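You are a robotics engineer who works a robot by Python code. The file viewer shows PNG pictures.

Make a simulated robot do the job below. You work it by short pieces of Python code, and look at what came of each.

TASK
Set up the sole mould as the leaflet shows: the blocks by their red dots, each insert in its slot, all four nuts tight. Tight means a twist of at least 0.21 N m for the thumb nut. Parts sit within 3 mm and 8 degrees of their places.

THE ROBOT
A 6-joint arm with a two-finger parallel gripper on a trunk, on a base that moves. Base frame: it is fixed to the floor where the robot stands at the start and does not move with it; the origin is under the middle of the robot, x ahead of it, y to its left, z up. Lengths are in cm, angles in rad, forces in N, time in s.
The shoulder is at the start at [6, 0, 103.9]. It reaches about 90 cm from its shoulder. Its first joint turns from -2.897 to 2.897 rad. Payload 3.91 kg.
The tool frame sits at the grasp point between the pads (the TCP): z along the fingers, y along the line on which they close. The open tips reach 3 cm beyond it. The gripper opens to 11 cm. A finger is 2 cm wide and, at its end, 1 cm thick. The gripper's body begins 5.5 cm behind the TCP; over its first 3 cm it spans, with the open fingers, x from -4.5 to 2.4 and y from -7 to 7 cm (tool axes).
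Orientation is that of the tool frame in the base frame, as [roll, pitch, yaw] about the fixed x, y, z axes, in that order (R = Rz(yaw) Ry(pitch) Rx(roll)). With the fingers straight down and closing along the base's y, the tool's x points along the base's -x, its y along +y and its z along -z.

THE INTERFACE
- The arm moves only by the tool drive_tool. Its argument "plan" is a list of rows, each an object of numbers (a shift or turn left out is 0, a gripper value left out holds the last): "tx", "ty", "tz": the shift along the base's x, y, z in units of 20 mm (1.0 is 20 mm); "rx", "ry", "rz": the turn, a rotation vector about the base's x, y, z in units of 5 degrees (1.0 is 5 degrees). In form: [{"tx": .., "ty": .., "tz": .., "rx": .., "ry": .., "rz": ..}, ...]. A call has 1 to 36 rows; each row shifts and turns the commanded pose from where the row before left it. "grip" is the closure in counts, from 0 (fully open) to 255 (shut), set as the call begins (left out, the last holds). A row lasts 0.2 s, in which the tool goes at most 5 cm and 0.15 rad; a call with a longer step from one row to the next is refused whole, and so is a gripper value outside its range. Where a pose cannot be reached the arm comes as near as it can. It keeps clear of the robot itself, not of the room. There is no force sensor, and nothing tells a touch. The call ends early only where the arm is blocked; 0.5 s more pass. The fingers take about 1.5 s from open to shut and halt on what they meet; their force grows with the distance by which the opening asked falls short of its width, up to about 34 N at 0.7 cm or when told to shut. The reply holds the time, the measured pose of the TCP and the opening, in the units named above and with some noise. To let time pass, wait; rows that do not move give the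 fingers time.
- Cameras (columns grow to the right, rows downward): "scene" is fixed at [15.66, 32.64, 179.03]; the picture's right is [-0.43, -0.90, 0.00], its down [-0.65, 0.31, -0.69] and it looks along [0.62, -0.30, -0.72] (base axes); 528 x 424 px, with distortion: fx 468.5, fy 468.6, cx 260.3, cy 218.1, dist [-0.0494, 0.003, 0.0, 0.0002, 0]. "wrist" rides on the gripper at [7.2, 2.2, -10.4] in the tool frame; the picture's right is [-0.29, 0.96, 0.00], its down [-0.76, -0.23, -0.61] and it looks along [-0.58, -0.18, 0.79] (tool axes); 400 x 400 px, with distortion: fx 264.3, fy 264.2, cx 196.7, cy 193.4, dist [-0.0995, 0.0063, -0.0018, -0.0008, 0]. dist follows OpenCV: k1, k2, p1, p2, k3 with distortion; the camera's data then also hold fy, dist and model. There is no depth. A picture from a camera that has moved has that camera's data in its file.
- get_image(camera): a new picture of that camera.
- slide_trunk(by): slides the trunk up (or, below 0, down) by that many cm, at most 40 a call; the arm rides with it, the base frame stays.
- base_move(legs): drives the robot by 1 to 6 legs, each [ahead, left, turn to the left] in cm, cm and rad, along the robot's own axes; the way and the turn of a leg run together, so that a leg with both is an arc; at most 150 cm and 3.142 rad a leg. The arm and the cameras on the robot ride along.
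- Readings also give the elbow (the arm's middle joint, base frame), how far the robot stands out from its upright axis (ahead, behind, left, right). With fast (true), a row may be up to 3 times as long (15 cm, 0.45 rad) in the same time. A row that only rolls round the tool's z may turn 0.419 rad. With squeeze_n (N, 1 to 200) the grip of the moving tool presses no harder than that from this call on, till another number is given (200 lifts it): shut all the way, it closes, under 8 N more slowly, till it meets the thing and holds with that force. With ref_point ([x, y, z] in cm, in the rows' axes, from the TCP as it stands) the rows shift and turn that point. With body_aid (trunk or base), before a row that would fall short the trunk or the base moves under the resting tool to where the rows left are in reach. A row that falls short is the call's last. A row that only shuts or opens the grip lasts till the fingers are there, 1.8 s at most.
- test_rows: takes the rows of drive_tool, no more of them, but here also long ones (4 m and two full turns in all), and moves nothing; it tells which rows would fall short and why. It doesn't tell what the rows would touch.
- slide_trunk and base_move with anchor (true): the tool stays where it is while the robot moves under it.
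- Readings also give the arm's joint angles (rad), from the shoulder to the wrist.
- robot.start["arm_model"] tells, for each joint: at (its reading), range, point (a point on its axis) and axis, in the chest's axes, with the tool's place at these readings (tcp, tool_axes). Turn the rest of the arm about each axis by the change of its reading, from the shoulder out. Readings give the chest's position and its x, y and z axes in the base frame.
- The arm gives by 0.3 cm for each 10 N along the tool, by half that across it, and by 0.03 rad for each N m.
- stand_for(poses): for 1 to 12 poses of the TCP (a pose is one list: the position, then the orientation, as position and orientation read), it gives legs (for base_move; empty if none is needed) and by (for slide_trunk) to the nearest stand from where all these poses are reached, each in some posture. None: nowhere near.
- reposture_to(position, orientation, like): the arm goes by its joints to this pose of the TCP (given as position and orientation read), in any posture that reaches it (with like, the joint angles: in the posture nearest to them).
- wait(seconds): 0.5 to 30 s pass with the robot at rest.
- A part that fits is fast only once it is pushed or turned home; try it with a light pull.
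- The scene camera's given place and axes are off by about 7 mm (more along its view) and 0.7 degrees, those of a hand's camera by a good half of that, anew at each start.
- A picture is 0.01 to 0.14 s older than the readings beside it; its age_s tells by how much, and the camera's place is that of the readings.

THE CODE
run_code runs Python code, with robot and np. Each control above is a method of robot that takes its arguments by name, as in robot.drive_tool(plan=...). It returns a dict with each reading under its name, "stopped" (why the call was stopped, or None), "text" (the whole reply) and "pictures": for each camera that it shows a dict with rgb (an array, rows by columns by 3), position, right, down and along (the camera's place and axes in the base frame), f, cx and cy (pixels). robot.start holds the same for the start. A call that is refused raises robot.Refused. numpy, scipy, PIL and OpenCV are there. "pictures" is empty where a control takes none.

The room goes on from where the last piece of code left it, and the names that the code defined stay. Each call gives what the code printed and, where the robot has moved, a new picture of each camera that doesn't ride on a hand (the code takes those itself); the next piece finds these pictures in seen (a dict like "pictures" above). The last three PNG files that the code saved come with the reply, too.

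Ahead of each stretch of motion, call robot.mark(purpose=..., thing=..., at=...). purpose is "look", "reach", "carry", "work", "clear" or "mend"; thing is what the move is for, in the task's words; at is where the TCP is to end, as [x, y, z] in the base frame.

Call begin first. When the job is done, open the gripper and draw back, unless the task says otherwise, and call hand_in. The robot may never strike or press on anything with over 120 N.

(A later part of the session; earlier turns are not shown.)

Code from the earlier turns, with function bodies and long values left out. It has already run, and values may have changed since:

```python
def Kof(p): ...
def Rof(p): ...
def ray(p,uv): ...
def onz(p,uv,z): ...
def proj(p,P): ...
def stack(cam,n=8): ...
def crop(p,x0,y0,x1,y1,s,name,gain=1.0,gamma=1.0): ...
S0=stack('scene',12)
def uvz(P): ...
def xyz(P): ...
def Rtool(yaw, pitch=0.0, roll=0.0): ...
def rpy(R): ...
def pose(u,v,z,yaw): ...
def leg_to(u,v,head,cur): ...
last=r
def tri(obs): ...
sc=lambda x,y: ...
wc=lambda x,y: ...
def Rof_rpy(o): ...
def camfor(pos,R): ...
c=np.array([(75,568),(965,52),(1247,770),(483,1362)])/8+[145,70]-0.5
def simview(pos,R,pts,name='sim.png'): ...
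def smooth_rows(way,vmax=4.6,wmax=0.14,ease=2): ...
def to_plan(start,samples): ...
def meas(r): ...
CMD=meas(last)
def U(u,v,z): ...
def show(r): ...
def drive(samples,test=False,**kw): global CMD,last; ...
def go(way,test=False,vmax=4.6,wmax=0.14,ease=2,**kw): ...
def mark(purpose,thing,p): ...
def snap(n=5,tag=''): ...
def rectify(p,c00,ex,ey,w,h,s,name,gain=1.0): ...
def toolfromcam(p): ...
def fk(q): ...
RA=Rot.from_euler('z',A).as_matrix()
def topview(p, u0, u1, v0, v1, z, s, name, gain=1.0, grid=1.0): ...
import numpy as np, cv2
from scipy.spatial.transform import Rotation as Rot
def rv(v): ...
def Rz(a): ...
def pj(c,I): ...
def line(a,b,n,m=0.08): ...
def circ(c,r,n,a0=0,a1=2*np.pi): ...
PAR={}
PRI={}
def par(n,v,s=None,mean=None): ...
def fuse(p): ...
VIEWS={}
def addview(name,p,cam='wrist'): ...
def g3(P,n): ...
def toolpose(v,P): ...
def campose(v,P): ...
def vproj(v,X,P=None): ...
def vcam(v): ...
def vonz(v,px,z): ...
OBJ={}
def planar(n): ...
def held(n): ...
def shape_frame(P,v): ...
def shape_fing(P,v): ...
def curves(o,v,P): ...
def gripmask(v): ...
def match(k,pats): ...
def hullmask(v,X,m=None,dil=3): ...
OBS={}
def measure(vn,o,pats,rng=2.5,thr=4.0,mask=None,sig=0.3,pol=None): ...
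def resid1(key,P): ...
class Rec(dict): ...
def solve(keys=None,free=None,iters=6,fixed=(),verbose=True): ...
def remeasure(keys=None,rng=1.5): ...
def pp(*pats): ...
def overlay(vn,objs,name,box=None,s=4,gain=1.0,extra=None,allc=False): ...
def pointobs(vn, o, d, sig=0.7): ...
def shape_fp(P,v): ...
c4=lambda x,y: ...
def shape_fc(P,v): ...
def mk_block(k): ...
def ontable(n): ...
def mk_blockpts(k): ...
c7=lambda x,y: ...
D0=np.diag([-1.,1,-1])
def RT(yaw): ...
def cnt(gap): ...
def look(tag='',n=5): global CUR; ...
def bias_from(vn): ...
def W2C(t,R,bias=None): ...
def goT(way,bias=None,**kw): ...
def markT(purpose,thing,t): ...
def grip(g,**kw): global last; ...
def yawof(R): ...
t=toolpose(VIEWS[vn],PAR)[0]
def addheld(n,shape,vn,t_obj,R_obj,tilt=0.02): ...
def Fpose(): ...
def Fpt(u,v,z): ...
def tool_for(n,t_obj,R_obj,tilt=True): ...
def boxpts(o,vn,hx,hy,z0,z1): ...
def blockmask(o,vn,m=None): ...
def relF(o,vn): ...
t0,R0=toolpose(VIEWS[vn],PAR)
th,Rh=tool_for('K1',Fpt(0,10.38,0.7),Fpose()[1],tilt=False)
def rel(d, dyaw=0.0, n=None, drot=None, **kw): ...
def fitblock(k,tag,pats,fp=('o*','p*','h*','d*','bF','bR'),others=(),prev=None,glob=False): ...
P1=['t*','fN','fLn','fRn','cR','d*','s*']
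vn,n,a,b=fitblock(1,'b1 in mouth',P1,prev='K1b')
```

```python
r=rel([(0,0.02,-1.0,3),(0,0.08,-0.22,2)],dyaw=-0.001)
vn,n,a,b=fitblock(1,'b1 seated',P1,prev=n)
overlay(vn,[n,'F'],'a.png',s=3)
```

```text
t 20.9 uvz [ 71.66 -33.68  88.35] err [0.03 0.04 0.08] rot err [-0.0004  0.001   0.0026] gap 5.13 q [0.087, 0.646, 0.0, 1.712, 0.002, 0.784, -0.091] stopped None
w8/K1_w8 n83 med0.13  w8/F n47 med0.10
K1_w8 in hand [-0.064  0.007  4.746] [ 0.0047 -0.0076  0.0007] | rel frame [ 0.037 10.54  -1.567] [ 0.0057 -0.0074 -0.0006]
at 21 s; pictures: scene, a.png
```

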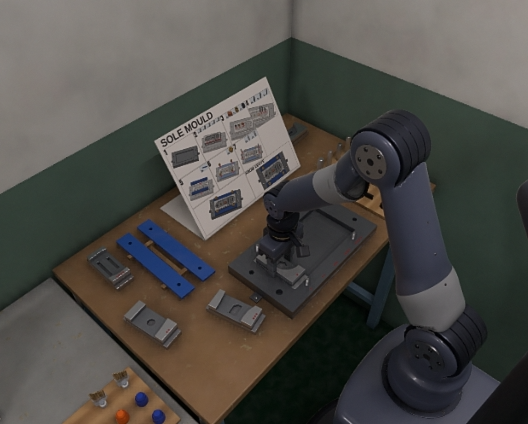

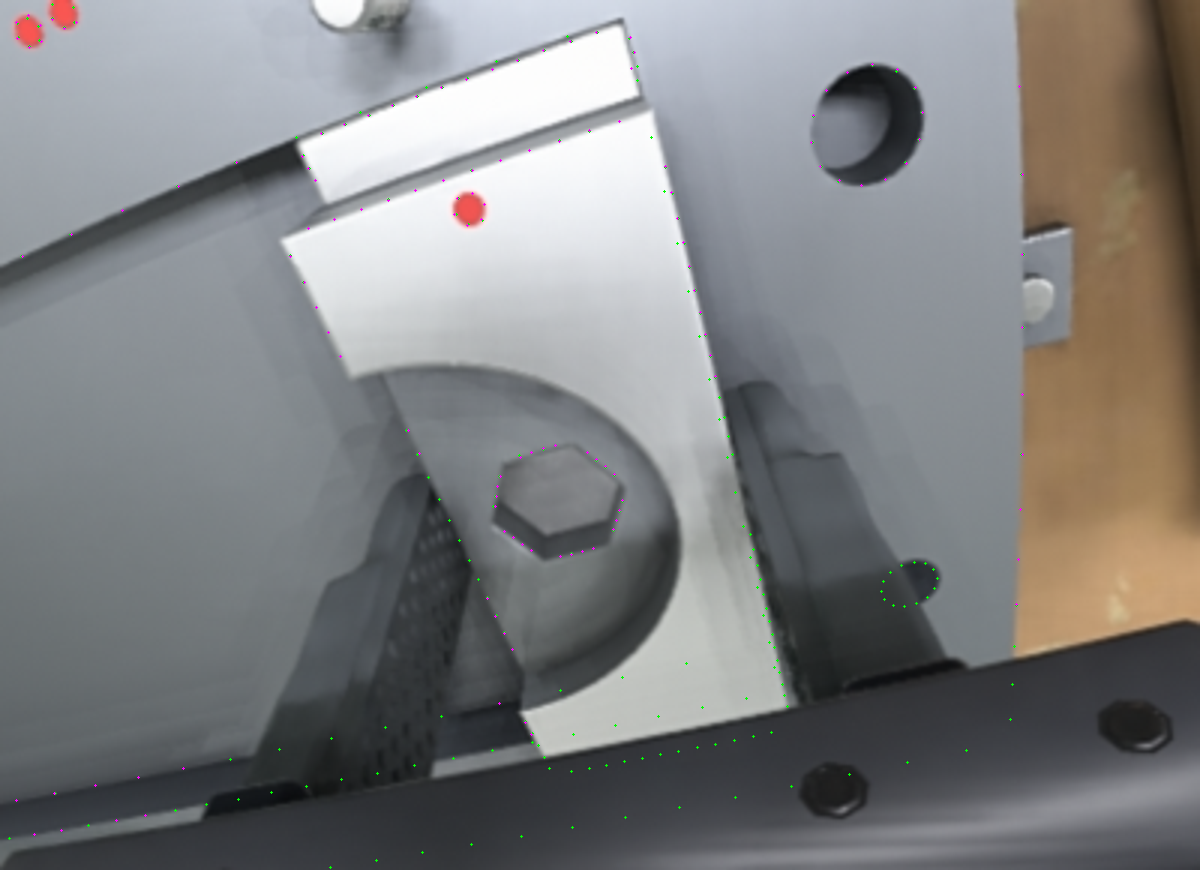

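```python
def inframe(n): return lambda P,v:((lambda t,R:(t+R@np.array([P[n+'_u'],P[n+'_v'],-P['Fd']]),R@Rz(P[n+'_a'])))(*OBJ['F'][1](P,v)))
def placed(k,u,v,a):
    n='Q%d'%k; par(n+'_u',u,0.1); par(n+'_v',v,0.15); par(n+'_a',a,0.01); OBJ[n]=(mk_block(k),inframe(n))
placed(1,0.02,10.52,0)
def release_and(way,gap,bias=None,**kw):
    smp=[CMD]+smooth_rows([CMD]+[W2C(t,R,bias) for t,R in way],kw.pop('vmax',4.2),kw.pop('wmax',0.14),2)
    return drive(smp,grip=cnt(gap),**kw)
t0,R0=toolpose(VIEWS[vn],PAR)
g=np.array([PAR['B2_u']-0.07,PAR['B2_v'],PAR['Tz']+1.9+3.0]); a=PAR['B2_a']
markT('clear','block 1 (one red dot)',t0+[0,0,6])
r=drive([CMD],grip=cnt(7.2))
markT('reach','block 2 (two red dots)',g)
goT([(t0+[0,0,4.0],R0),(t0+[1,3,6.0],R0),(g+[-1,-2.5,7],RT(a)),(g+[0,0,4],RT(a)),(g,RT(a))],vmax=3.8)
vn=look('b2 at grasp')
P2=['t*','fN','fLn','fRn','cR','cL','d*','s*']
measure(vn,'B2',P2,rng=3); measure(vn,'G',['tip*','back*'],rng=2,thr=10)
solve(verbose=False); remeasure([(vn,'B2')],1.2); solve(); pp('he*','F_*','G*','B*','C*','Tz',vn+'*')
t,R=toolpose(VIEWS[vn],PAR); print(t,yawof(R),'tip above table',t[2]-3-PAR['Tz'])
overlay(vn,['B2','G'],'a.png',s=3)
```

```text
t 21.7 uvz [ 71.63 -33.65  88.35] err [0.   0.06 0.08] rot err [-0.0004  0.001   0.0026] gap 7.27 q [0.087, 0.646, 0.0, 1.712, 0.002, 0.784, -0.091] stopped None
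t 25.0 uvz [84.21 -2.41 87.03] err [0.09 0.02 0.14] rot err [-0.0006  0.0022 -0.0014] gap 7.27 q [-0.478, 1.077, 0.0, 0.913, 0.002, 1.152, 0.332] stopped None
w2/G n31 med0.07  w3/G n18 med0.08  w2/F n280 med0.09  w3/F n34 med0.08  w0/F n150 med0.07  S0/F n200 med0.06  w2/Gc n8 med0.31  w3/B1 n122 med0.07  w3/B3 n106 med0.09  w3/B2 n58 med0.12  S0/B1 n89 med0.09  S0/B2 n89 med0.10  S0/B3 n70 med0.10  w4/B1 n105 med0.12  w4/G n16 med0.24  w5/K1 n82 med0.13  w6/K1b n83 med0.13  w6/F n54 med0.08  w7/K1_w7 n83 med0.12  w7/F n52 med0.11  w8/K1_w8 n83 med0.13  w8/F n47 med0.08  w9/B2 n98 med0.10  w9/G n18 med0.10
he_tx=-0.1437(0.022) he_rx=0.001302(0.00085) he_ty=0.01482(0.013) he_ry=0.001456(0.0008) he_tz=0.6224(0.04) he_rz=0.001841(0.00061) F_u=71.733(0.03) F_v=-44.304(0.021) F_z=85.120(0.046) F_a=-0.001532(0.00081) Gg=0.05095(0.011) Gw=0.952(0.011) Gz=2.99(0.029) Gtap=-0.008597(0.021) BL=6.792(0.0097) BW=2.596(0.0041) Bl=5.815(0.0084) Bh1=1.428(0.024) Bh=3.559(0.024) Bhc=2.459(0.026) Bdu=-5.371(0.0084) Bds=0.6584(0.0088) Bdr=0.206(0.002) Cu=-0.03516(0.012) Cv=0.01282(0.0066) Cr=0.9432(0.0048) Tz=81.922(0.056) B1_u=67.922(0.027) B1_v=-7.2(0.019) B1_a=0.2326(0.0011) B2_u=84.271(0.038) B2_v=-2.45(0.023) B2_a=0.142(0.0014) B3_u=72.174(0.029) B3_v=-17.903(0.023) B3_a=0.2212(0.0016) B4_u=105.477(0.23) B4_v=-6.047(0.15) B4_a=-0.01541(0.019) B5_u=106.000(0) B5_v=-81.000(0) B5_a=0(0) w9_tx=-0.006547(0.027) w9_rx=-0.0003441(0.0012) w9_ty=0.003337(0.024) w9_ry=0.0004344(0.0011) w9_tz=-0.02904(0.022) w9_rz=-0.0004094(0.0012)
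[84.15772069 -2.48786284 86.92908161] 0.1397402426286238 tip above table 2.0074087246106984
at 25 s; pictures: scene, a.png
```

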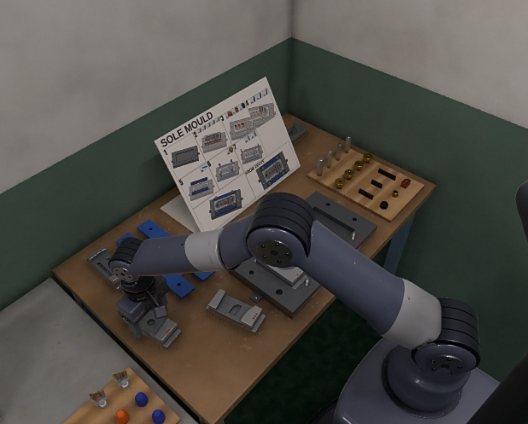

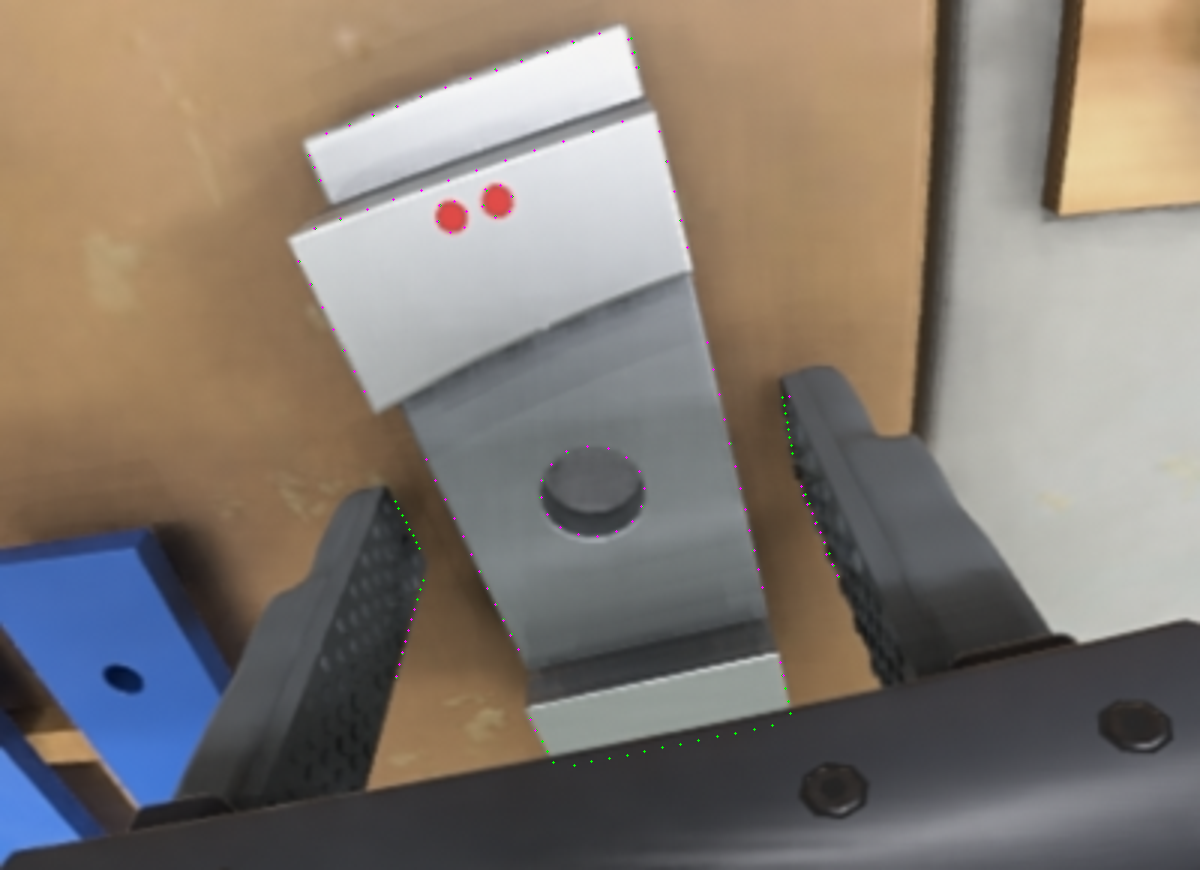

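```python
def close_on(d,dyaw=0.0,rows=3,**kw):
    return drive([(CMD[0]+RA@np.array(d,float),Rz(dyaw)@CMD[1])]*rows,grip=kw.pop('grip',255),**kw)
def gripblock(k,pats):
    vn=look('b%d gripped'%k); n='K%d_%s'%(k,vn)
    addheld(n,mk_block(k),vn,*OBJ['B%d'%k][1](PAR,None),tilt=0.005)
    measure(vn,n,pats,rng=3); solve([(vn,n)],free=[n+'*'],verbose=False); remeasure([(vn,n)],1.2); solve([(vn,n)],free=[n+'*'])
    print(n,'in hand',g3(PAR,n+'_t').round(3),g3(PAR,n+'_r').round(4)); return vn,n
r=close_on([0.03,0.03,-0.12])
vn,n=gripblock(2,P2)
t0,R0=toolpose(VIEWS[vn],PAR)
th,Rh=tool_for(n,Fpt(0,4.9,0.6),Fpose()[1],tilt=False)
markT('carry','block 2 (two red dots)',tool_for(n,Fpt(0,5.3,-1.0),Fpose()[1])[0])
if last['finger_gap']>4.8:
    goT([(t0+[0,0,4.5],R0),(np.array([t0[0]-1,t0[1]-3,94.6]),RT(0.13)),(np.array([th[0]+0.5,th[1]+1.5,94.6]),Rh),(np.array([th[0],th[1]-0.2,93.4]),Rh),(th,Rh)],vmax=3.5)
    vn,n,a,b=fitblock(2,'b2 hover',P2,others=['Q1'],prev=n)
    measure(vn,'Q1',['tN','fN','tL*','d*','fLn','s*'],rng=2,mask=blockmask(n,vn)); solve([(vn,'Q1')],free=['Q1*']); pp('Q1*')
    overlay(vn,[n,'F','Q1'],'a.png',s=4)
```

```text
t 26.1 uvz [84.22 -2.41 86.84] err [ 0.07 -0.    0.07] rot err [-0.0029  0.0029 -0.0014] gap 5.12 q [-0.48, 1.08, 0.0, 0.906, 0.002, 1.157, 0.333] stopped None
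w10/K2_w10 n78 med0.11
K2_w10 in hand [-0.104 -0.017  4.982] [ 0.002  -0.0047  0.0016]
t 29.7 uvz [ 71.72 -39.42  90.71] err [ 0.1  -0.06  0.01] rot err [ 0.0026  0.004  -0.0003] gap 5.12 q [0.222, 0.614, 0.0, 1.663, 0.005, 0.866, -0.23] stopped None
w11/K2_w11 n78 med0.18  w11/F n55 med0.08
K2_w11 in hand [-0.103 -0.02   4.987] [ 0.0009 -0.003   0.0004] | rel frame [0.132 4.843 0.711] [ 0.0047 -0.0003 -0.0009]
w11/Q1 n62 med0.14
Q1_u=0.01319(0.0035) Q1_v=10.511(0.0031) Q1_a=0.0002386(0.00091)
at 30 s; pictures: scene, a.png
```

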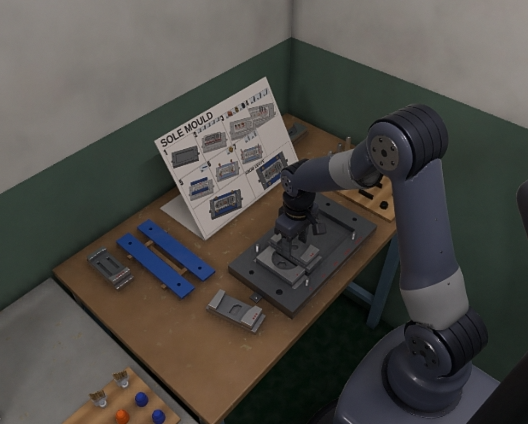

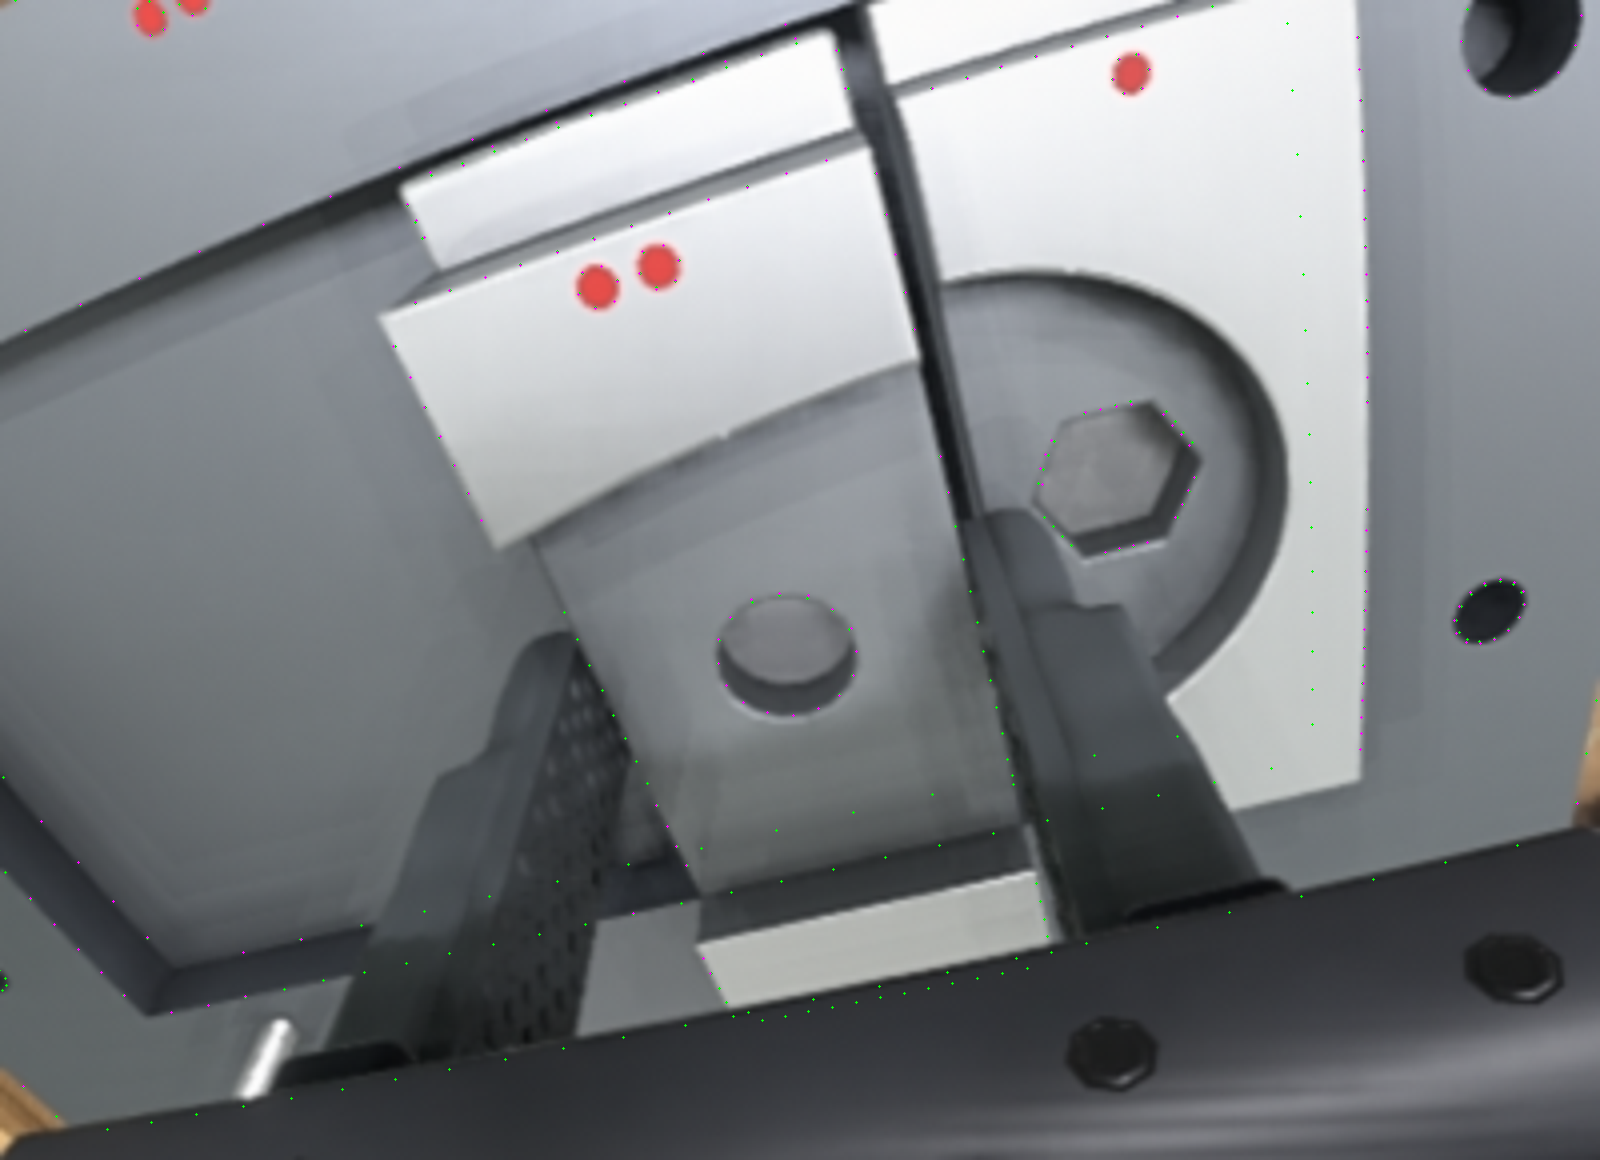

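```python
r=rel([(-0.12,0.33,-0.5,3)],dyaw=0.0009)
vn,n,a,b=fitblock(2,'b2 mouth',P2,others=['Q1'],prev=n)
if abs(a[0])<0.09:
    zt=-PAR['Fd']+PAR['Bhc']-(PAR[n+'_tz']-3.0)+0.04
    r=rel([(-a[0],0,-0.15,1),(0,(5.28-a[1])*0.8,zt-a[2]+0.15,4)],dyaw=-b[2])
    vn,n,a,b=fitblock(2,'b2 low',P2,others=['Q1'],prev=n); print(zt)
overlay(vn,[n,'F','Q1'],'a.png',s=3)
```

```text
t 30.7 uvz [ 71.43 -39.05  90.21] err [-0.06 -0.02  0.01] rot err [ 0.0026  0.004  -0.0012] gap 5.12 q [0.216, 0.618, 0.0, 1.676, 0.005, 0.85, -0.225] stopped None
w12/K2_w12 n78 med0.14  w12/F n60 med0.11
K2_w12 in hand [-0.122 -0.03   4.999] [-0.0011 -0.0068  0.0015] | rel frame [-0.083  5.147  0.237] [ 0.0038 -0.0056  0.0001]
t 31.9 uvz [ 71.55 -38.92  89.17] err [-0.03  0.    0.31] rot err [ 0.0076 -0.002  -0.0011] gap 5.12 q [0.215, 0.646, 0.0, 1.679, 0.009, 0.817, -0.225] stopped None
w13/K2_w13 n78 med0.16  w13/F n55 med0.17
K2_w13 in hand [-0.097 -0.024  4.992] [ 0.0011 -0.0013  0.0004] | rel frame [ 0.054  5.264 -0.996] [ 0.0076 -0.0025 -0.001 ]
-1.1052134867684027
at 32 s; pictures: scene, a.png
```

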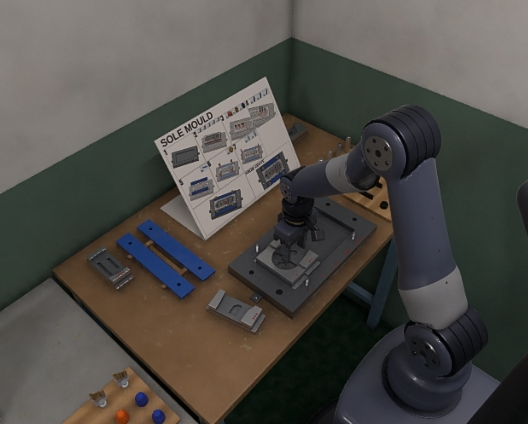

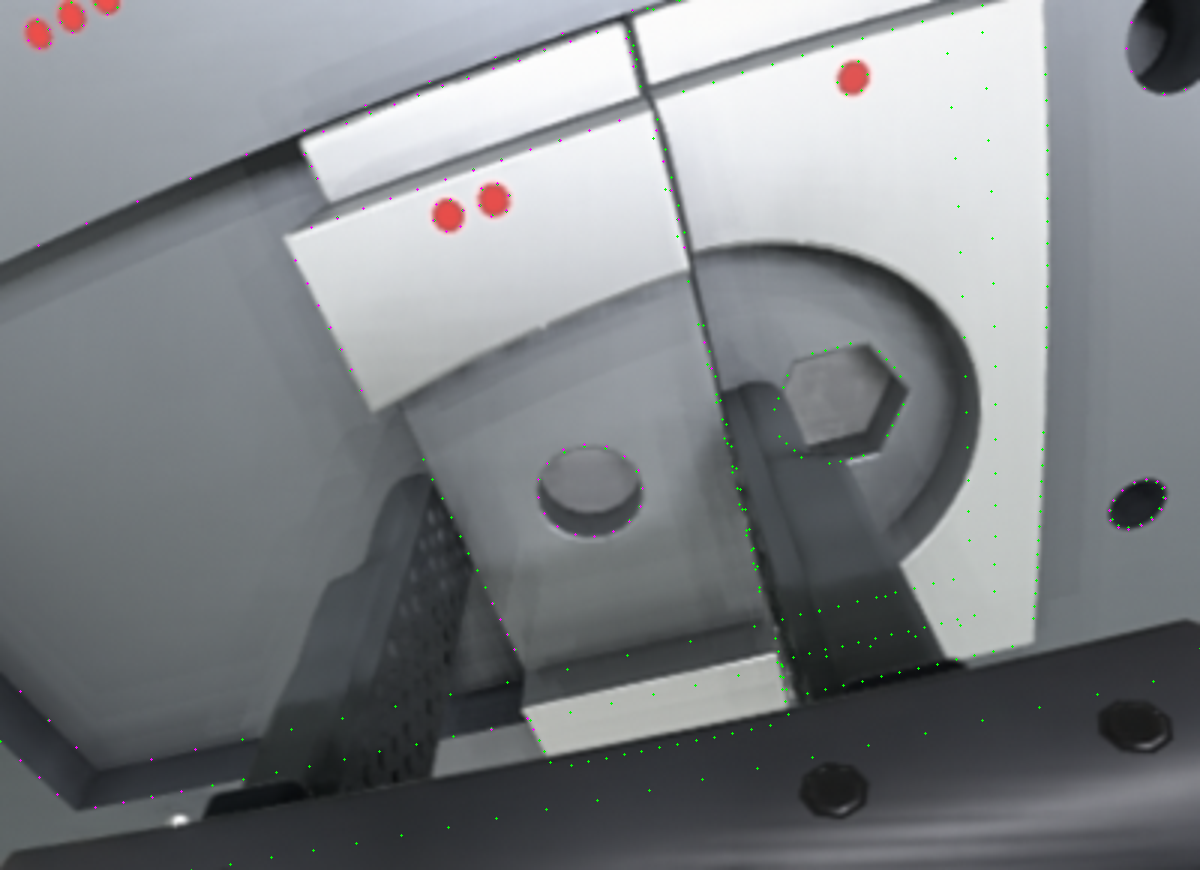

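```python
for name in ('w11','w12','w13'):
    v=VIEWS[name]; a_,Ra=toolfromcam(v['p'])
    sv={k:PRI[k] for k in PRI if k.startswith(name+'_')}
    for k in sv: PRI[k]=(0,0.3 if '_t' in k else 0.01)
    measure(name,'Q1',['tN','fN','tL*','d*','fLn','s*'],rng=2,mask=blockmask('K2_'+name,name))
    keys=[(name,'F'),(name,'Q1')]
    solve(keys,free=[name+'_*']); remeasure(keys,1.2); solve(keys,free=[name+'_*'])
    t,R=toolpose(v,PAR)
    print(name,'cmd',uvz(v['p']['cmd'][0]).round(3),'read',uvz(v['p']['read'][0]).round(3),'cam',uvz(a_).round(3),'vis',t.round(3),Rot.from_matrix(R@D0).as_rotvec().round(4),relF('K2_'+name,name)[0].round(3))
    PRI.update(sv)
```

```text
w11/F n55 med0.07  w11/Q1 n62 med0.13
w11/F n55 med0.07  w11/Q1 n62 med0.13
w11 cmd [[ 71.617 -39.357  90.702]] read [[ 71.72  -39.421  90.71 ]] cam [[ 71.821 -39.554  90.791]] vis [ 71.782 -39.461  90.822] [ 0.0038  0.0026 -0.0029] [0.131 4.842 0.715]
w12/F n60 med0.09  w12/Q1 n58 med0.11
w12/F n60 med0.09  w12/Q1 n58 med0.11
w12 cmd [[ 71.497 -39.027  90.202]] read [[ 71.432 -39.05   90.21 ]] cam [[ 71.527 -39.238  90.476]] vis [ 71.542 -39.158  90.356] [ 0.0051  0.0011 -0.0032] [-0.082  5.141  0.236]
w13/F n55 med0.20  w13/Q1 n55 med0.14
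w13/F n55 med0.18  w13/Q1 n55 med0.14
w13 cmd [[ 71.579 -38.921  88.859]] read [[ 71.554 -38.916  89.17 ]] cam [[ 71.621 -39.048  89.155]] vis [ 71.697 -39.043  89.101] [ 0.0052  0.0005 -0.003 ] [ 0.05   5.263 -1.011]
at 32 s; pictures: none, as the robot has not moved
```

```python
for k in list(PRI):
    if k[0]=='w' and '_t' in k: PRI[k]=(0,0.05)
    if k[0]=='w' and '_r' in k: PRI[k]=(0,0.0016)
_addview=addview
def addview(name,p,cam='wrist'):
    v=_addview(name,p,cam)
    if cam=='wrist':
        for k in 'xyz': par(name+'_t'+k,0,0.05); par(name+'_r'+k,0,0.0016)
    return v
solve([('w13','F'),('w13','Q1')],free=['w13_*'],verbose=False)
t0,R0=toolpose(VIEWS[vn],PAR)
placed(2,0.02,5.27,0)
BIAS=[np.array([0.06,-0.06,0.08]),rv([0.0,0.002,-0.0015])]
markT('clear','block 2 (two red dots)',t0+[0,0,5])
r=drive([CMD],grip=cnt(7.2))
vq=look('b2 released')
measure(vq,'Q1',['tN','fN','tL*','d*','fLn'],rng=2); measure(vq,'F',['o*','p*','h*','d*','bF','bR'],rng=2,mask=blockmask('Q1',vq,blockmask('Q2',vq))); measure(vq,'Q2',['tN','tR*','fN','fRn','cR','d*','s*'],rng=3)
keys=[(vq,o) for o in ('F','Q1','Q2')]; solve(keys,free=[vq+'_*','Q2*'],verbose=False); remeasure(keys,1.2); solve(keys,free=[vq+'_*','Q2*']); pp('Q*')
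overlay(vq,['F','Q1','Q2'],'a.png',s=3)
```

```text
t 32.7 uvz [ 71.71 -38.96  89.17] err [ 0.13 -0.04  0.31] rot err [-0.0004  0.002  -0.0031] gap 7.17 q [0.215, 0.646, 0.0, 1.679, 0.005, 0.815, -0.222] stopped None
w14/F n48 med0.12  w14/Q1 n37 med0.09  w14/Q2 n78 med0.18
Q1_u=0.01319(0.0035) Q1_v=10.511(0.0031) Q1_a=0.0002386(0.00091) Q2_u=0.03113(0.0035) Q2_v=5.211(0.0066) Q2_a=-0.005127(0.00091)
at 33 s; pictures: scene, a.png
```

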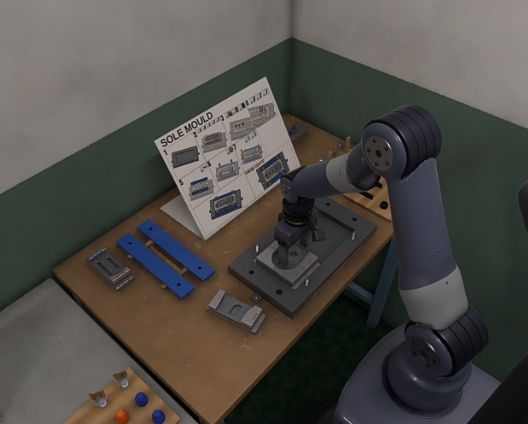

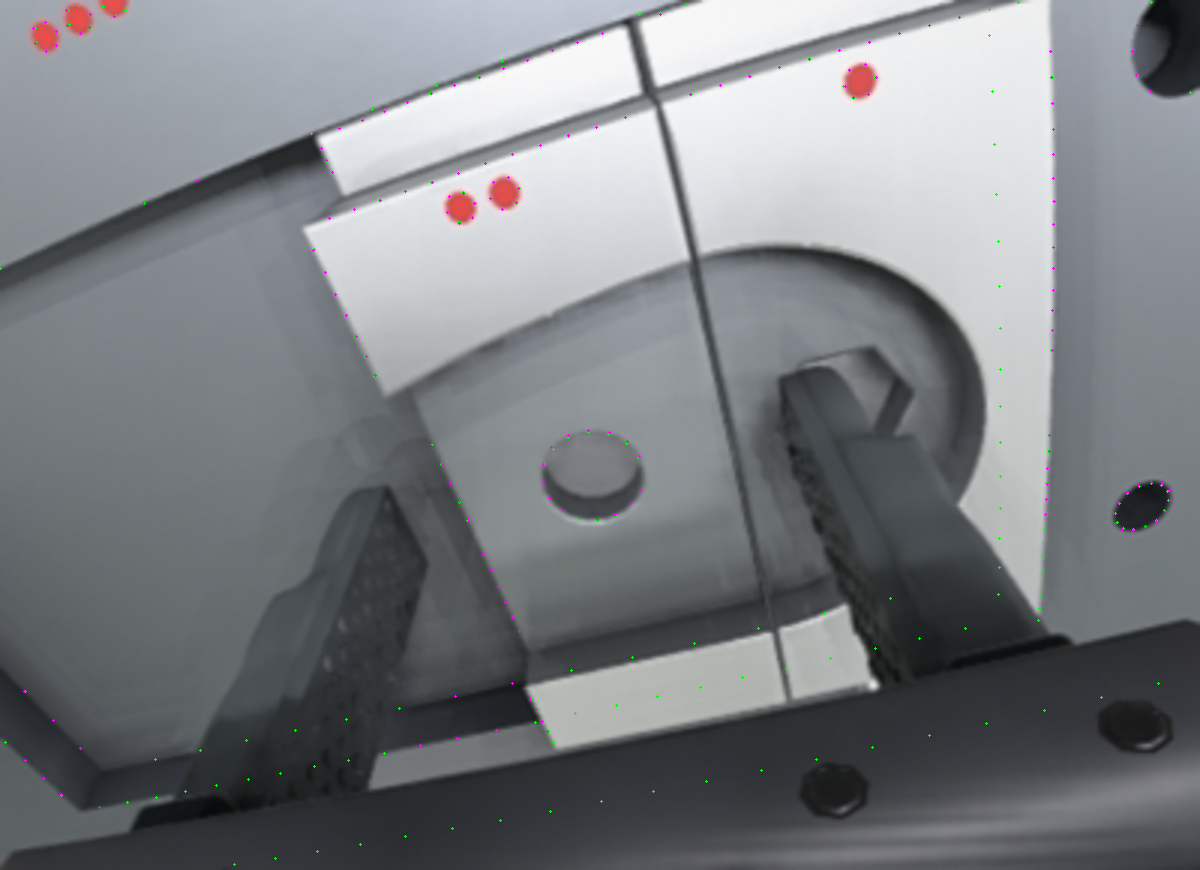

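```python
t0,R0=toolpose(VIEWS[vq],PAR)
g=np.array([PAR['B3_u']-0.12,PAR['B3_v']-0.03,PAR['Tz']+1.9+3.0]); a=PAR['B3_a']
markT('reach','block 3 (three red dots)',g)
goT([(t0+[0,0,3.0],R0),(t0+[0,2.5,4.0],R0),(g+[0,-2,6],RT(a)),(g+[0,0,3.5],RT(a)),(g,RT(a))],vmax=3.6)
vn=look('b3 at grasp')
measure(vn,'B3',P2,rng=3); measure(vn,'G',['tip*','back*'],rng=2,thr=10); measure(vn,'F',['oL','oF','h*'],rng=2)
solve(verbose=False); remeasure([(vn,'B3')],1.2); solve(verbose=False); pp('he*','F_*','Fd','Fp*','G*','BL','BW','Bl','Bh*','B3*','R*','Tz',vn+'*')
t,R=toolpose(VIEWS[vn],PAR); print(t,yawof(R),'tip above table',t[2]-3-PAR['Tz'])
overlay(vn,['B3','G','F'],'a.png',s=3)
```

```text
t 35.3 uvz [ 71.96 -17.84  86.84] err [-0.03  0.03  0.1 ] rot err [-0.0012  0.0048 -0.0021] gap 7.25 q [-0.29, 0.717, 0.0, 1.646, -0.002, 0.78, 0.065] stopped None
he_tx=-0.1618(0.019) he_rx=0.0006303(0.00066) he_ty=0.0268(0.012) he_ry=0.002523(0.00076) he_tz=0.6304(0.037) he_rz=0.001922(0.00063) F_u=71.716(0.027) F_v=-44.296(0.021) F_z=85.117(0.042) F_a=-0.001779(0.00085) Fpa=6.841(0.0068) Fpb=13.076(0.013) Fd=1.608(0.0069) Fpitch=5.208(0.0063) Gg=0.04694(0.0098) Gw=0.9515(0.011) Gz=2.992(0.029) Gtap=-0.006751(0.02) BL=6.779(0.0093) BW=2.59(0.0036) Bl=5.806(0.0082) Bh1=1.392(0.019) Bh=3.545(0.017) Bhc=2.435(0.019) Ra=0.9721(0.0065) Rb=1.558(0.006) Rc=0.7364(0.017) Ru=-0.0491(0.0098) Rv=0.01442(0.0061) Tz=81.950(0.047) B3_u=72.158(0.028) B3_v=-17.894(0.021) B3_a=0.2187(0.0012) w15_tx=-0.006153(0.019) w15_rx=0.0003201(0.0012) w15_ty=0.009846(0.021) w15_ry=0.001355(0.0011) w15_tz=0.00108(0.023) w15_rz=0.000691(0.00091)
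[ 72.01778056 -17.91922485  86.79715879] 0.2214876029813535 tip above table 1.8470798393673107
at 35 s; pictures: scene, a.png
```

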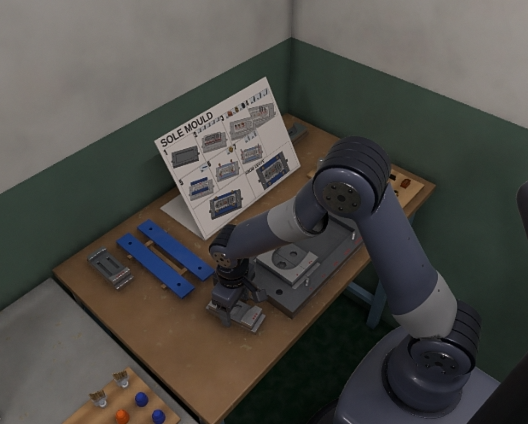

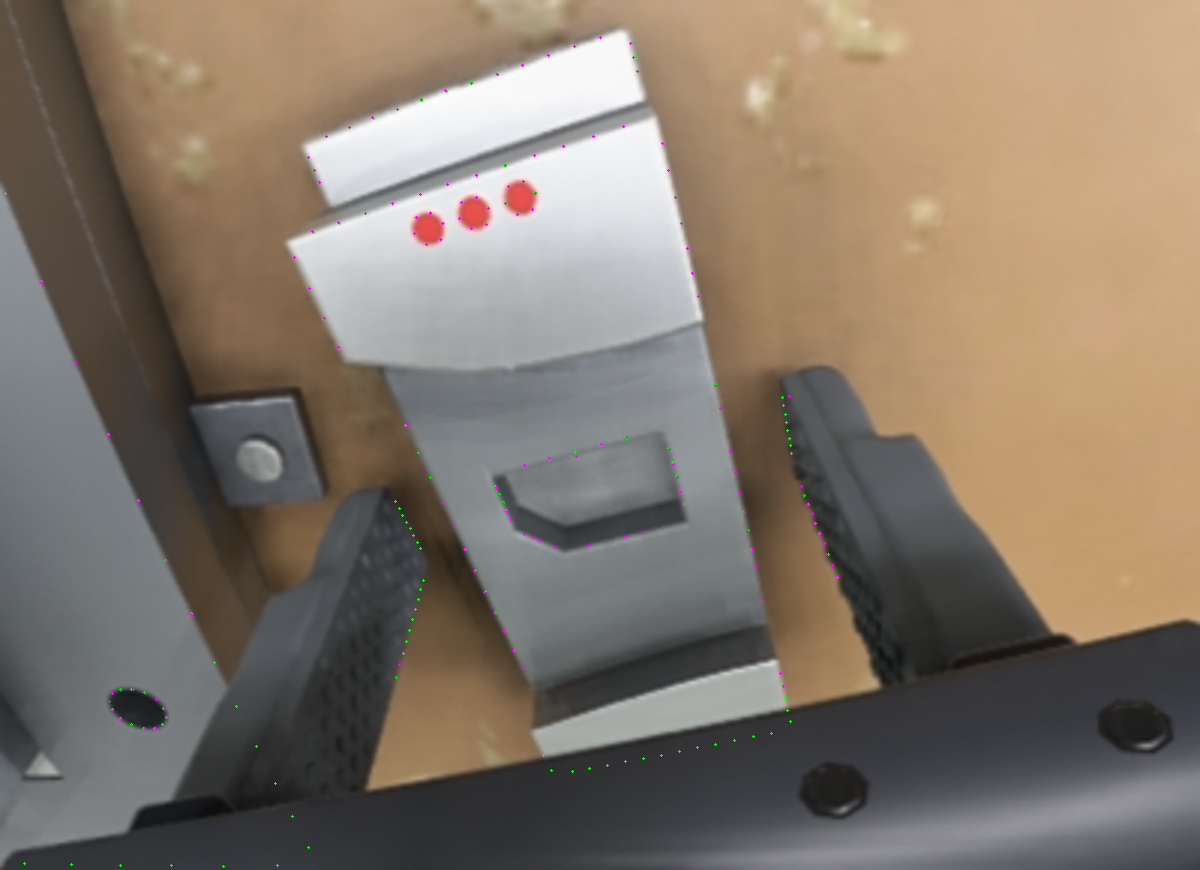

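```python
r=close_on([0,0.02,0.1],dyaw=-0.002)
vn,n=gripblock(3,P2)
t0,R0=toolpose(VIEWS[vn],PAR)
th,Rh=tool_for(n,Fpt(0,-0.2,0.35),Fpose()[1],tilt=False)
markT('carry','block 3 (three red dots)',tool_for(n,Fpt(0,0,-1.0),Fpose()[1])[0])
if last['finger_gap']>4.8:
    goT([(t0+[0,0,5.5],R0),(np.array([t0[0],t0[1]-2,94.6]),RT(0.2)),(np.array([th[0],th[1]+1.5,94.6]),Rh),(np.array([th[0],th[1]-0.25,93.4]),Rh),(th,Rh)],vmax=3.5)
    vn,n,a,b=fitblock(3,'b3 hover',P2,others=['Q1','Q2'],prev=n)
    measure(vn,'Q2',['tN','fN','d*','s*','tF'],rng=2,mask=blockmask(n,vn)); solve([(vn,'Q2')],free=['Q2*']); pp('Q2*')
    overlay(vn,[n,'F','Q2'],'a.png',s=3)
```

```text
t 36.5 uvz [ 72.11 -17.85  86.82] err [ 0.12  0.   -0.02] rot err [-0.0013  0.0007 -0.0021] gap 5.15 q [-0.29, 0.714, 0.0, 1.646, 0.0, 0.782, 0.065] stopped None
w16/K3_w16 n91 med0.11
K3_w16 in hand [-0.112 -0.013  5.004] [ 0.0025 -0.003  -0.003 ]
t 39.5 uvz [ 71.57 -44.52  90.47] err [ 0.03 -0.09  0.08] rot err [-0.0016  0.006  -0.0002] gap 5.15 q [0.333, 0.649, 0.0, 1.618, -0.003, 0.878, -0.337] stopped None
w17/K3_w17 n91 med0.15  w17/F n58 med0.07
K3_w17 in hand [-0.116 -0.029  5.023] [-0.0015 -0.0027 -0.0035] | rel frame [-0.02  -0.239  0.255] [-0.0031  0.0019 -0.0004]
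w17/Q2 n37 med0.11
Q2_u=0.01478(0.003) Q2_v=5.196(0.0069) Q2_a=-0.008571(0.0015)
at 40 s; pictures: scene, a.png
```

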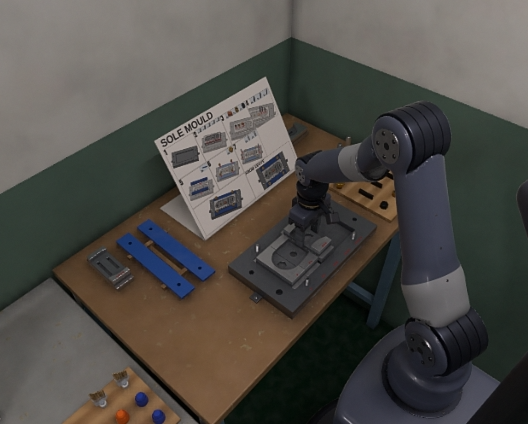

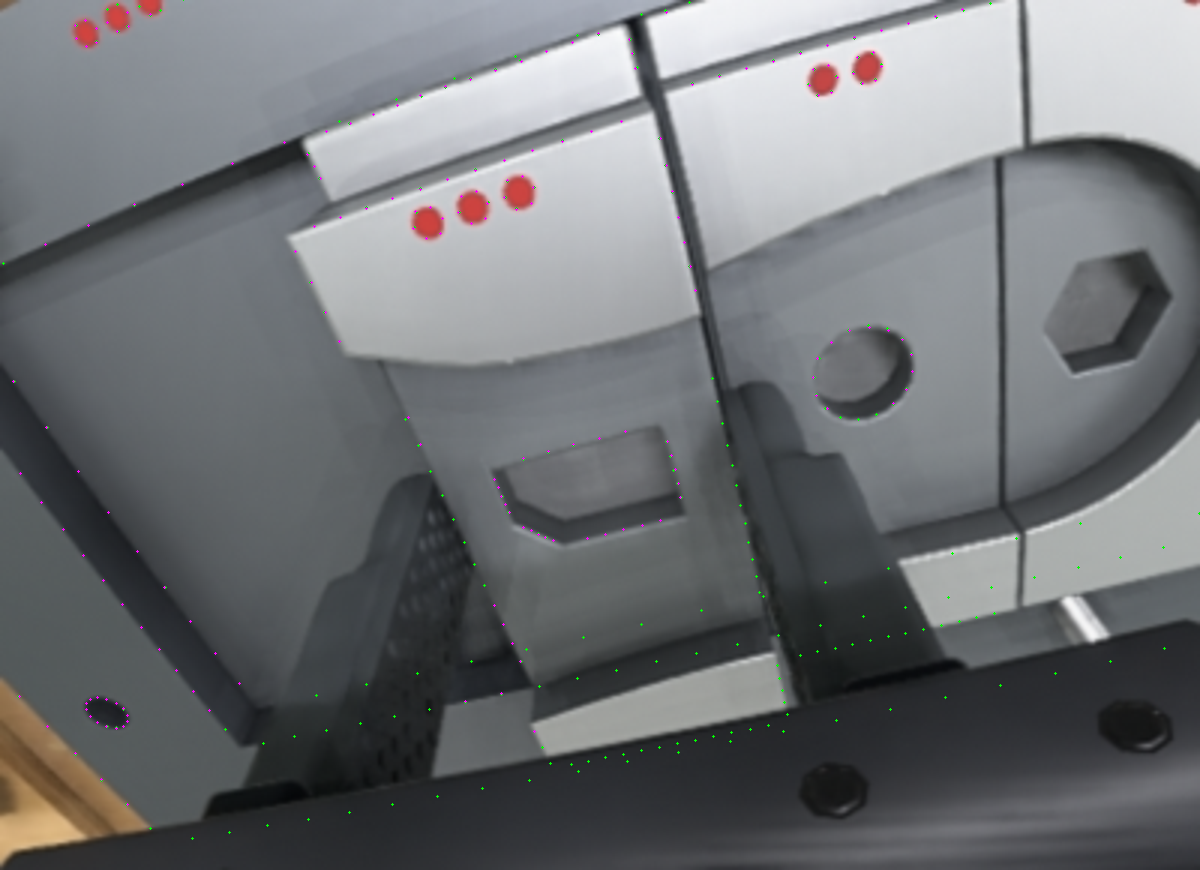

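```python
r=rel([(0.015,0.15,-0.6,2),(0,0.16,-0.65,3)],dyaw=0.0004)
vn,n,a,b=fitblock(3,'b3 low',P2,others=['Q1','Q2'],prev=n)
if a[2]<-0.8 and abs(b[1])<0.02:
    placed(3,a[0],a[1],0)
    markT('clear','block 3 (three red dots)',toolpose(VIEWS[vn],PAR)[0]+[0,0,5])
    r=drive([CMD],grip=cnt(7.2))
    vq=look('b3 released')
    measure(vq,'Q2',['tN','fN','d*','tF'],rng=2); measure(vq,'F',['o*','p*','h*','d*','bF','bR'],rng=2,mask=blockmask('Q1',vq,blockmask('Q2',vq,blockmask('Q3',vq)))); measure(vq,'Q3',['tN','tR*','fN','fRn','cR','d*','s*'],rng=3)
    keys=[(vq,o) for o in ('F','Q2','Q3')]
    par('Q2_v',PAR['Q2_v'],0.2); OBS.pop(('w14','Q2')); OBS.pop(('w17','Q2'))
    solve(keys,free=[vq+'_*','Q2*','Q3*'],verbose=False); remeasure(keys,1.2); solve(keys,free=[vq+'_*','Q2*','Q3*']); pp('Q*')
    overlay(vq,['F','Q2','Q3'],'a.png',s=3)
else: overlay(vn,[n,'F'],'a.png',s=3)
```

```text
t 40.8 uvz [ 71.72 -44.12  89.18] err [ 0.16 -0.01  0.04] rot err [-0.0016  0.007  -0.0046] gap 5.15 q [0.326, 0.672, 0.0, 1.625, -0.003, 0.846, -0.33] stopped None
w18/K3_w18 n91 med0.10  w18/F n55 med0.08
K3_w18 in hand [-0.102 -0.022  5.018] [ 0.0026  0.0005 -0.0039] | rel frame [ 0.06   0.025 -0.941] [ 0.0016  0.0059 -0.0027]
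t 41.6 uvz [ 71.62 -44.13  89.16] err [ 0.06 -0.02  0.02] rot err [-0.0016  0.007  -0.0046] gap 7.25 q [0.326, 0.672, 0.0, 1.625, -0.005, 0.848, -0.33] stopped None
w19/F n56 med0.08  w19/Q2 n24 med0.06  w19/Q3 n88 med0.13
Q1_u=0.01673(0.0092) Q1_v=10.532(0.012) Q1_a=0.0007184(0.00058) Q2_u=0.03732(0.011) Q2_v=5.252(0.017) Q2_a=-0.003607(0.0025) Q3_u=0.05019(0.0074) Q3_v=0.02928(0.0093) Q3_a=-0.002497(0.001)
at 42 s; pictures: scene, a.png
```

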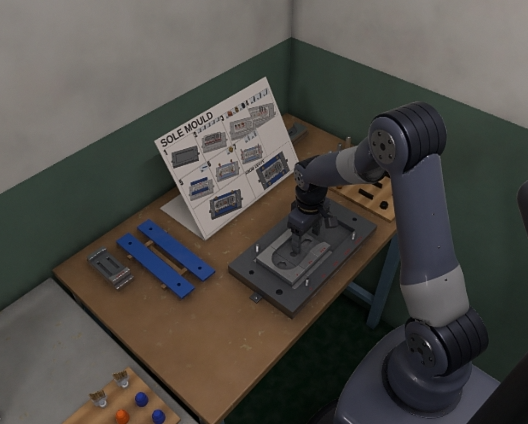

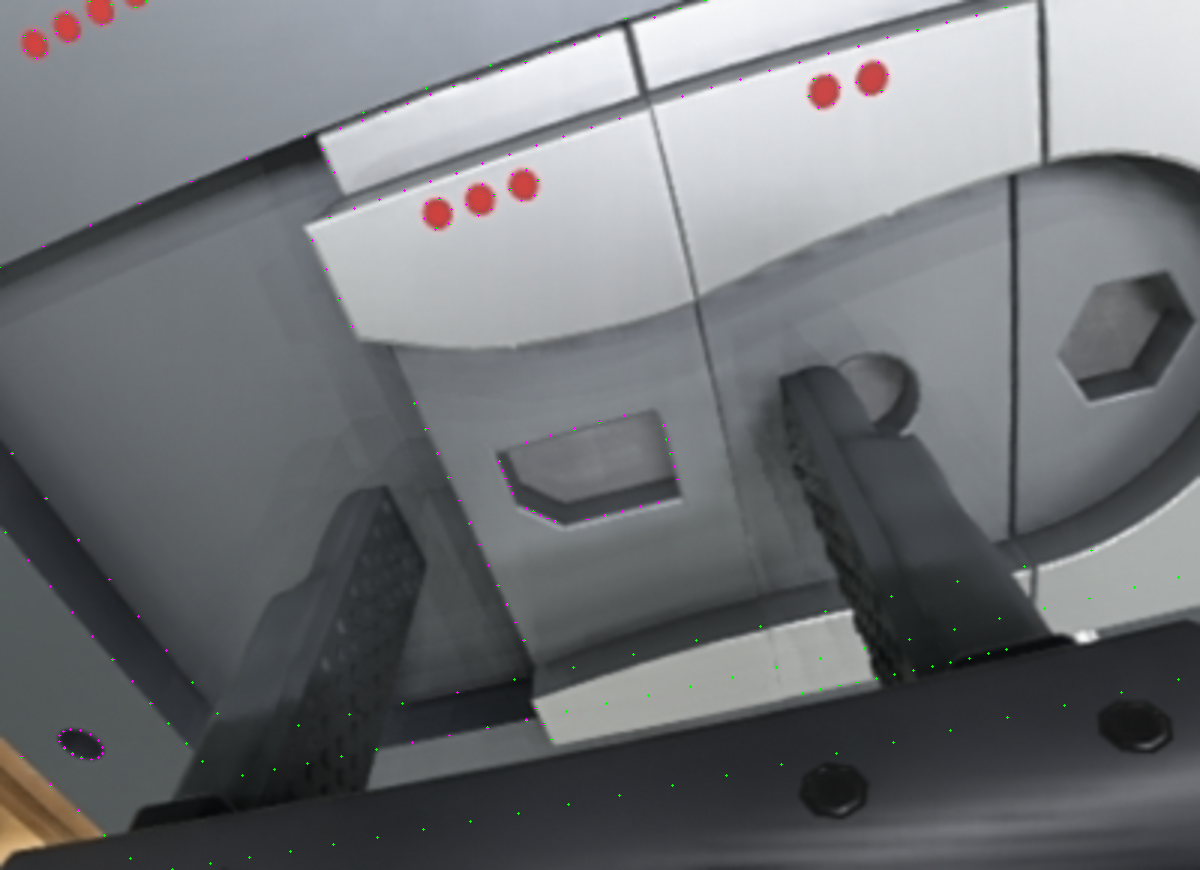

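```python
S1=stack('scene',6); addview('S1',S1,'scene'); vS=VIEWS['S0']
print('table corners',vonz(vS,[(435.5,185.5),(287,113.5),(53,270)],81.95).round(1).tolist())
print('front edge (wrist)',vonz(VIEWS['w3'],[c4(800,8),c4(300,55),c4(1300,16)],81.95).round(1).tolist(), vonz(VIEWS['w2'],[c4(0,222),c4(490,2)],81.95).round(1).tolist())
print('legs',vonz(VIEWS['w0'],[wc(388,226),wc(401,252),wc(986,38),wc(987,70),wc(1040,24)],0).round(1).tolist())
print('platform',vonz(vS,[wc(1130,1030),wc(1200,982),wc(1060,1115),wc(1020,1190),wc(1003,1260)],86.0).round(1).tolist())
print('leaflet',vonz(vS,c[2:],81.95).round(1).tolist(),vonz(vS,c[:2],108).round(1).tolist())
print('wall foot',vonz(vS,[(330+570/7,170+1185/7),(330+370/7,170+1040/7)],0).round(1).tolist())
print('b5',vonz(vS,[(280+150/9,110+108/9),(280+243/9,110+160/9),(280+120/9,110+128/9)],85.5).round(1).tolist())
print(last['robot x, y, heading'],uvz(last['robot x, y, heading'][:2]+[0]))
crop(S1,300,290,528,424,6,'a.png',1.8)
crop(S0,270,105,320,155,20,'b.png',2.0)
```

```text
table corners [[57.5, -92.2, 82.0], [116.6, -92.2, 82.0], [116.8, 3.9, 82.0]]
front edge (wrist) [[57.8, -8.1, 82.0], [57.9, -18.8, 82.0], [57.9, 2.4, 82.0]] [[57.6, -60.6, 82.0], [57.7, -45.6, 82.0]]
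legs [[60.7, -87.5, -0.0], [64.8, -87.3, 0.0], [60.6, -0.5, -0.0], [64.6, -0.6, 0.0], [60.6, 7.1, 0.0]]
platform [[42.2, -31.3, 86.0], [40.4, -38.2, 86.0], [42.4, -22.4, 86.0], [41.4, -16.1, 86.0], [39.5, -11.5, 86.0]]
leaflet [[94.6, -71.9, 82.0], [94.7, -29.7, 82.0]] [[109.8, -29.6, 108.0], [109.8, -71.8, 108.0]]
wall foot [[45.2, -94.2, 0.0], [59.9, -95.0, 0.0]]
b5 [[107.5, -86.1, 85.5], [102.8, -85.7, 85.5], [107.6, -84.3, 85.5]]
[34.37, -18.12, 0.394] [[ 24.600606   -30.07393364   0.        ]]
at 42 s; pictures: a.png, b.png
```

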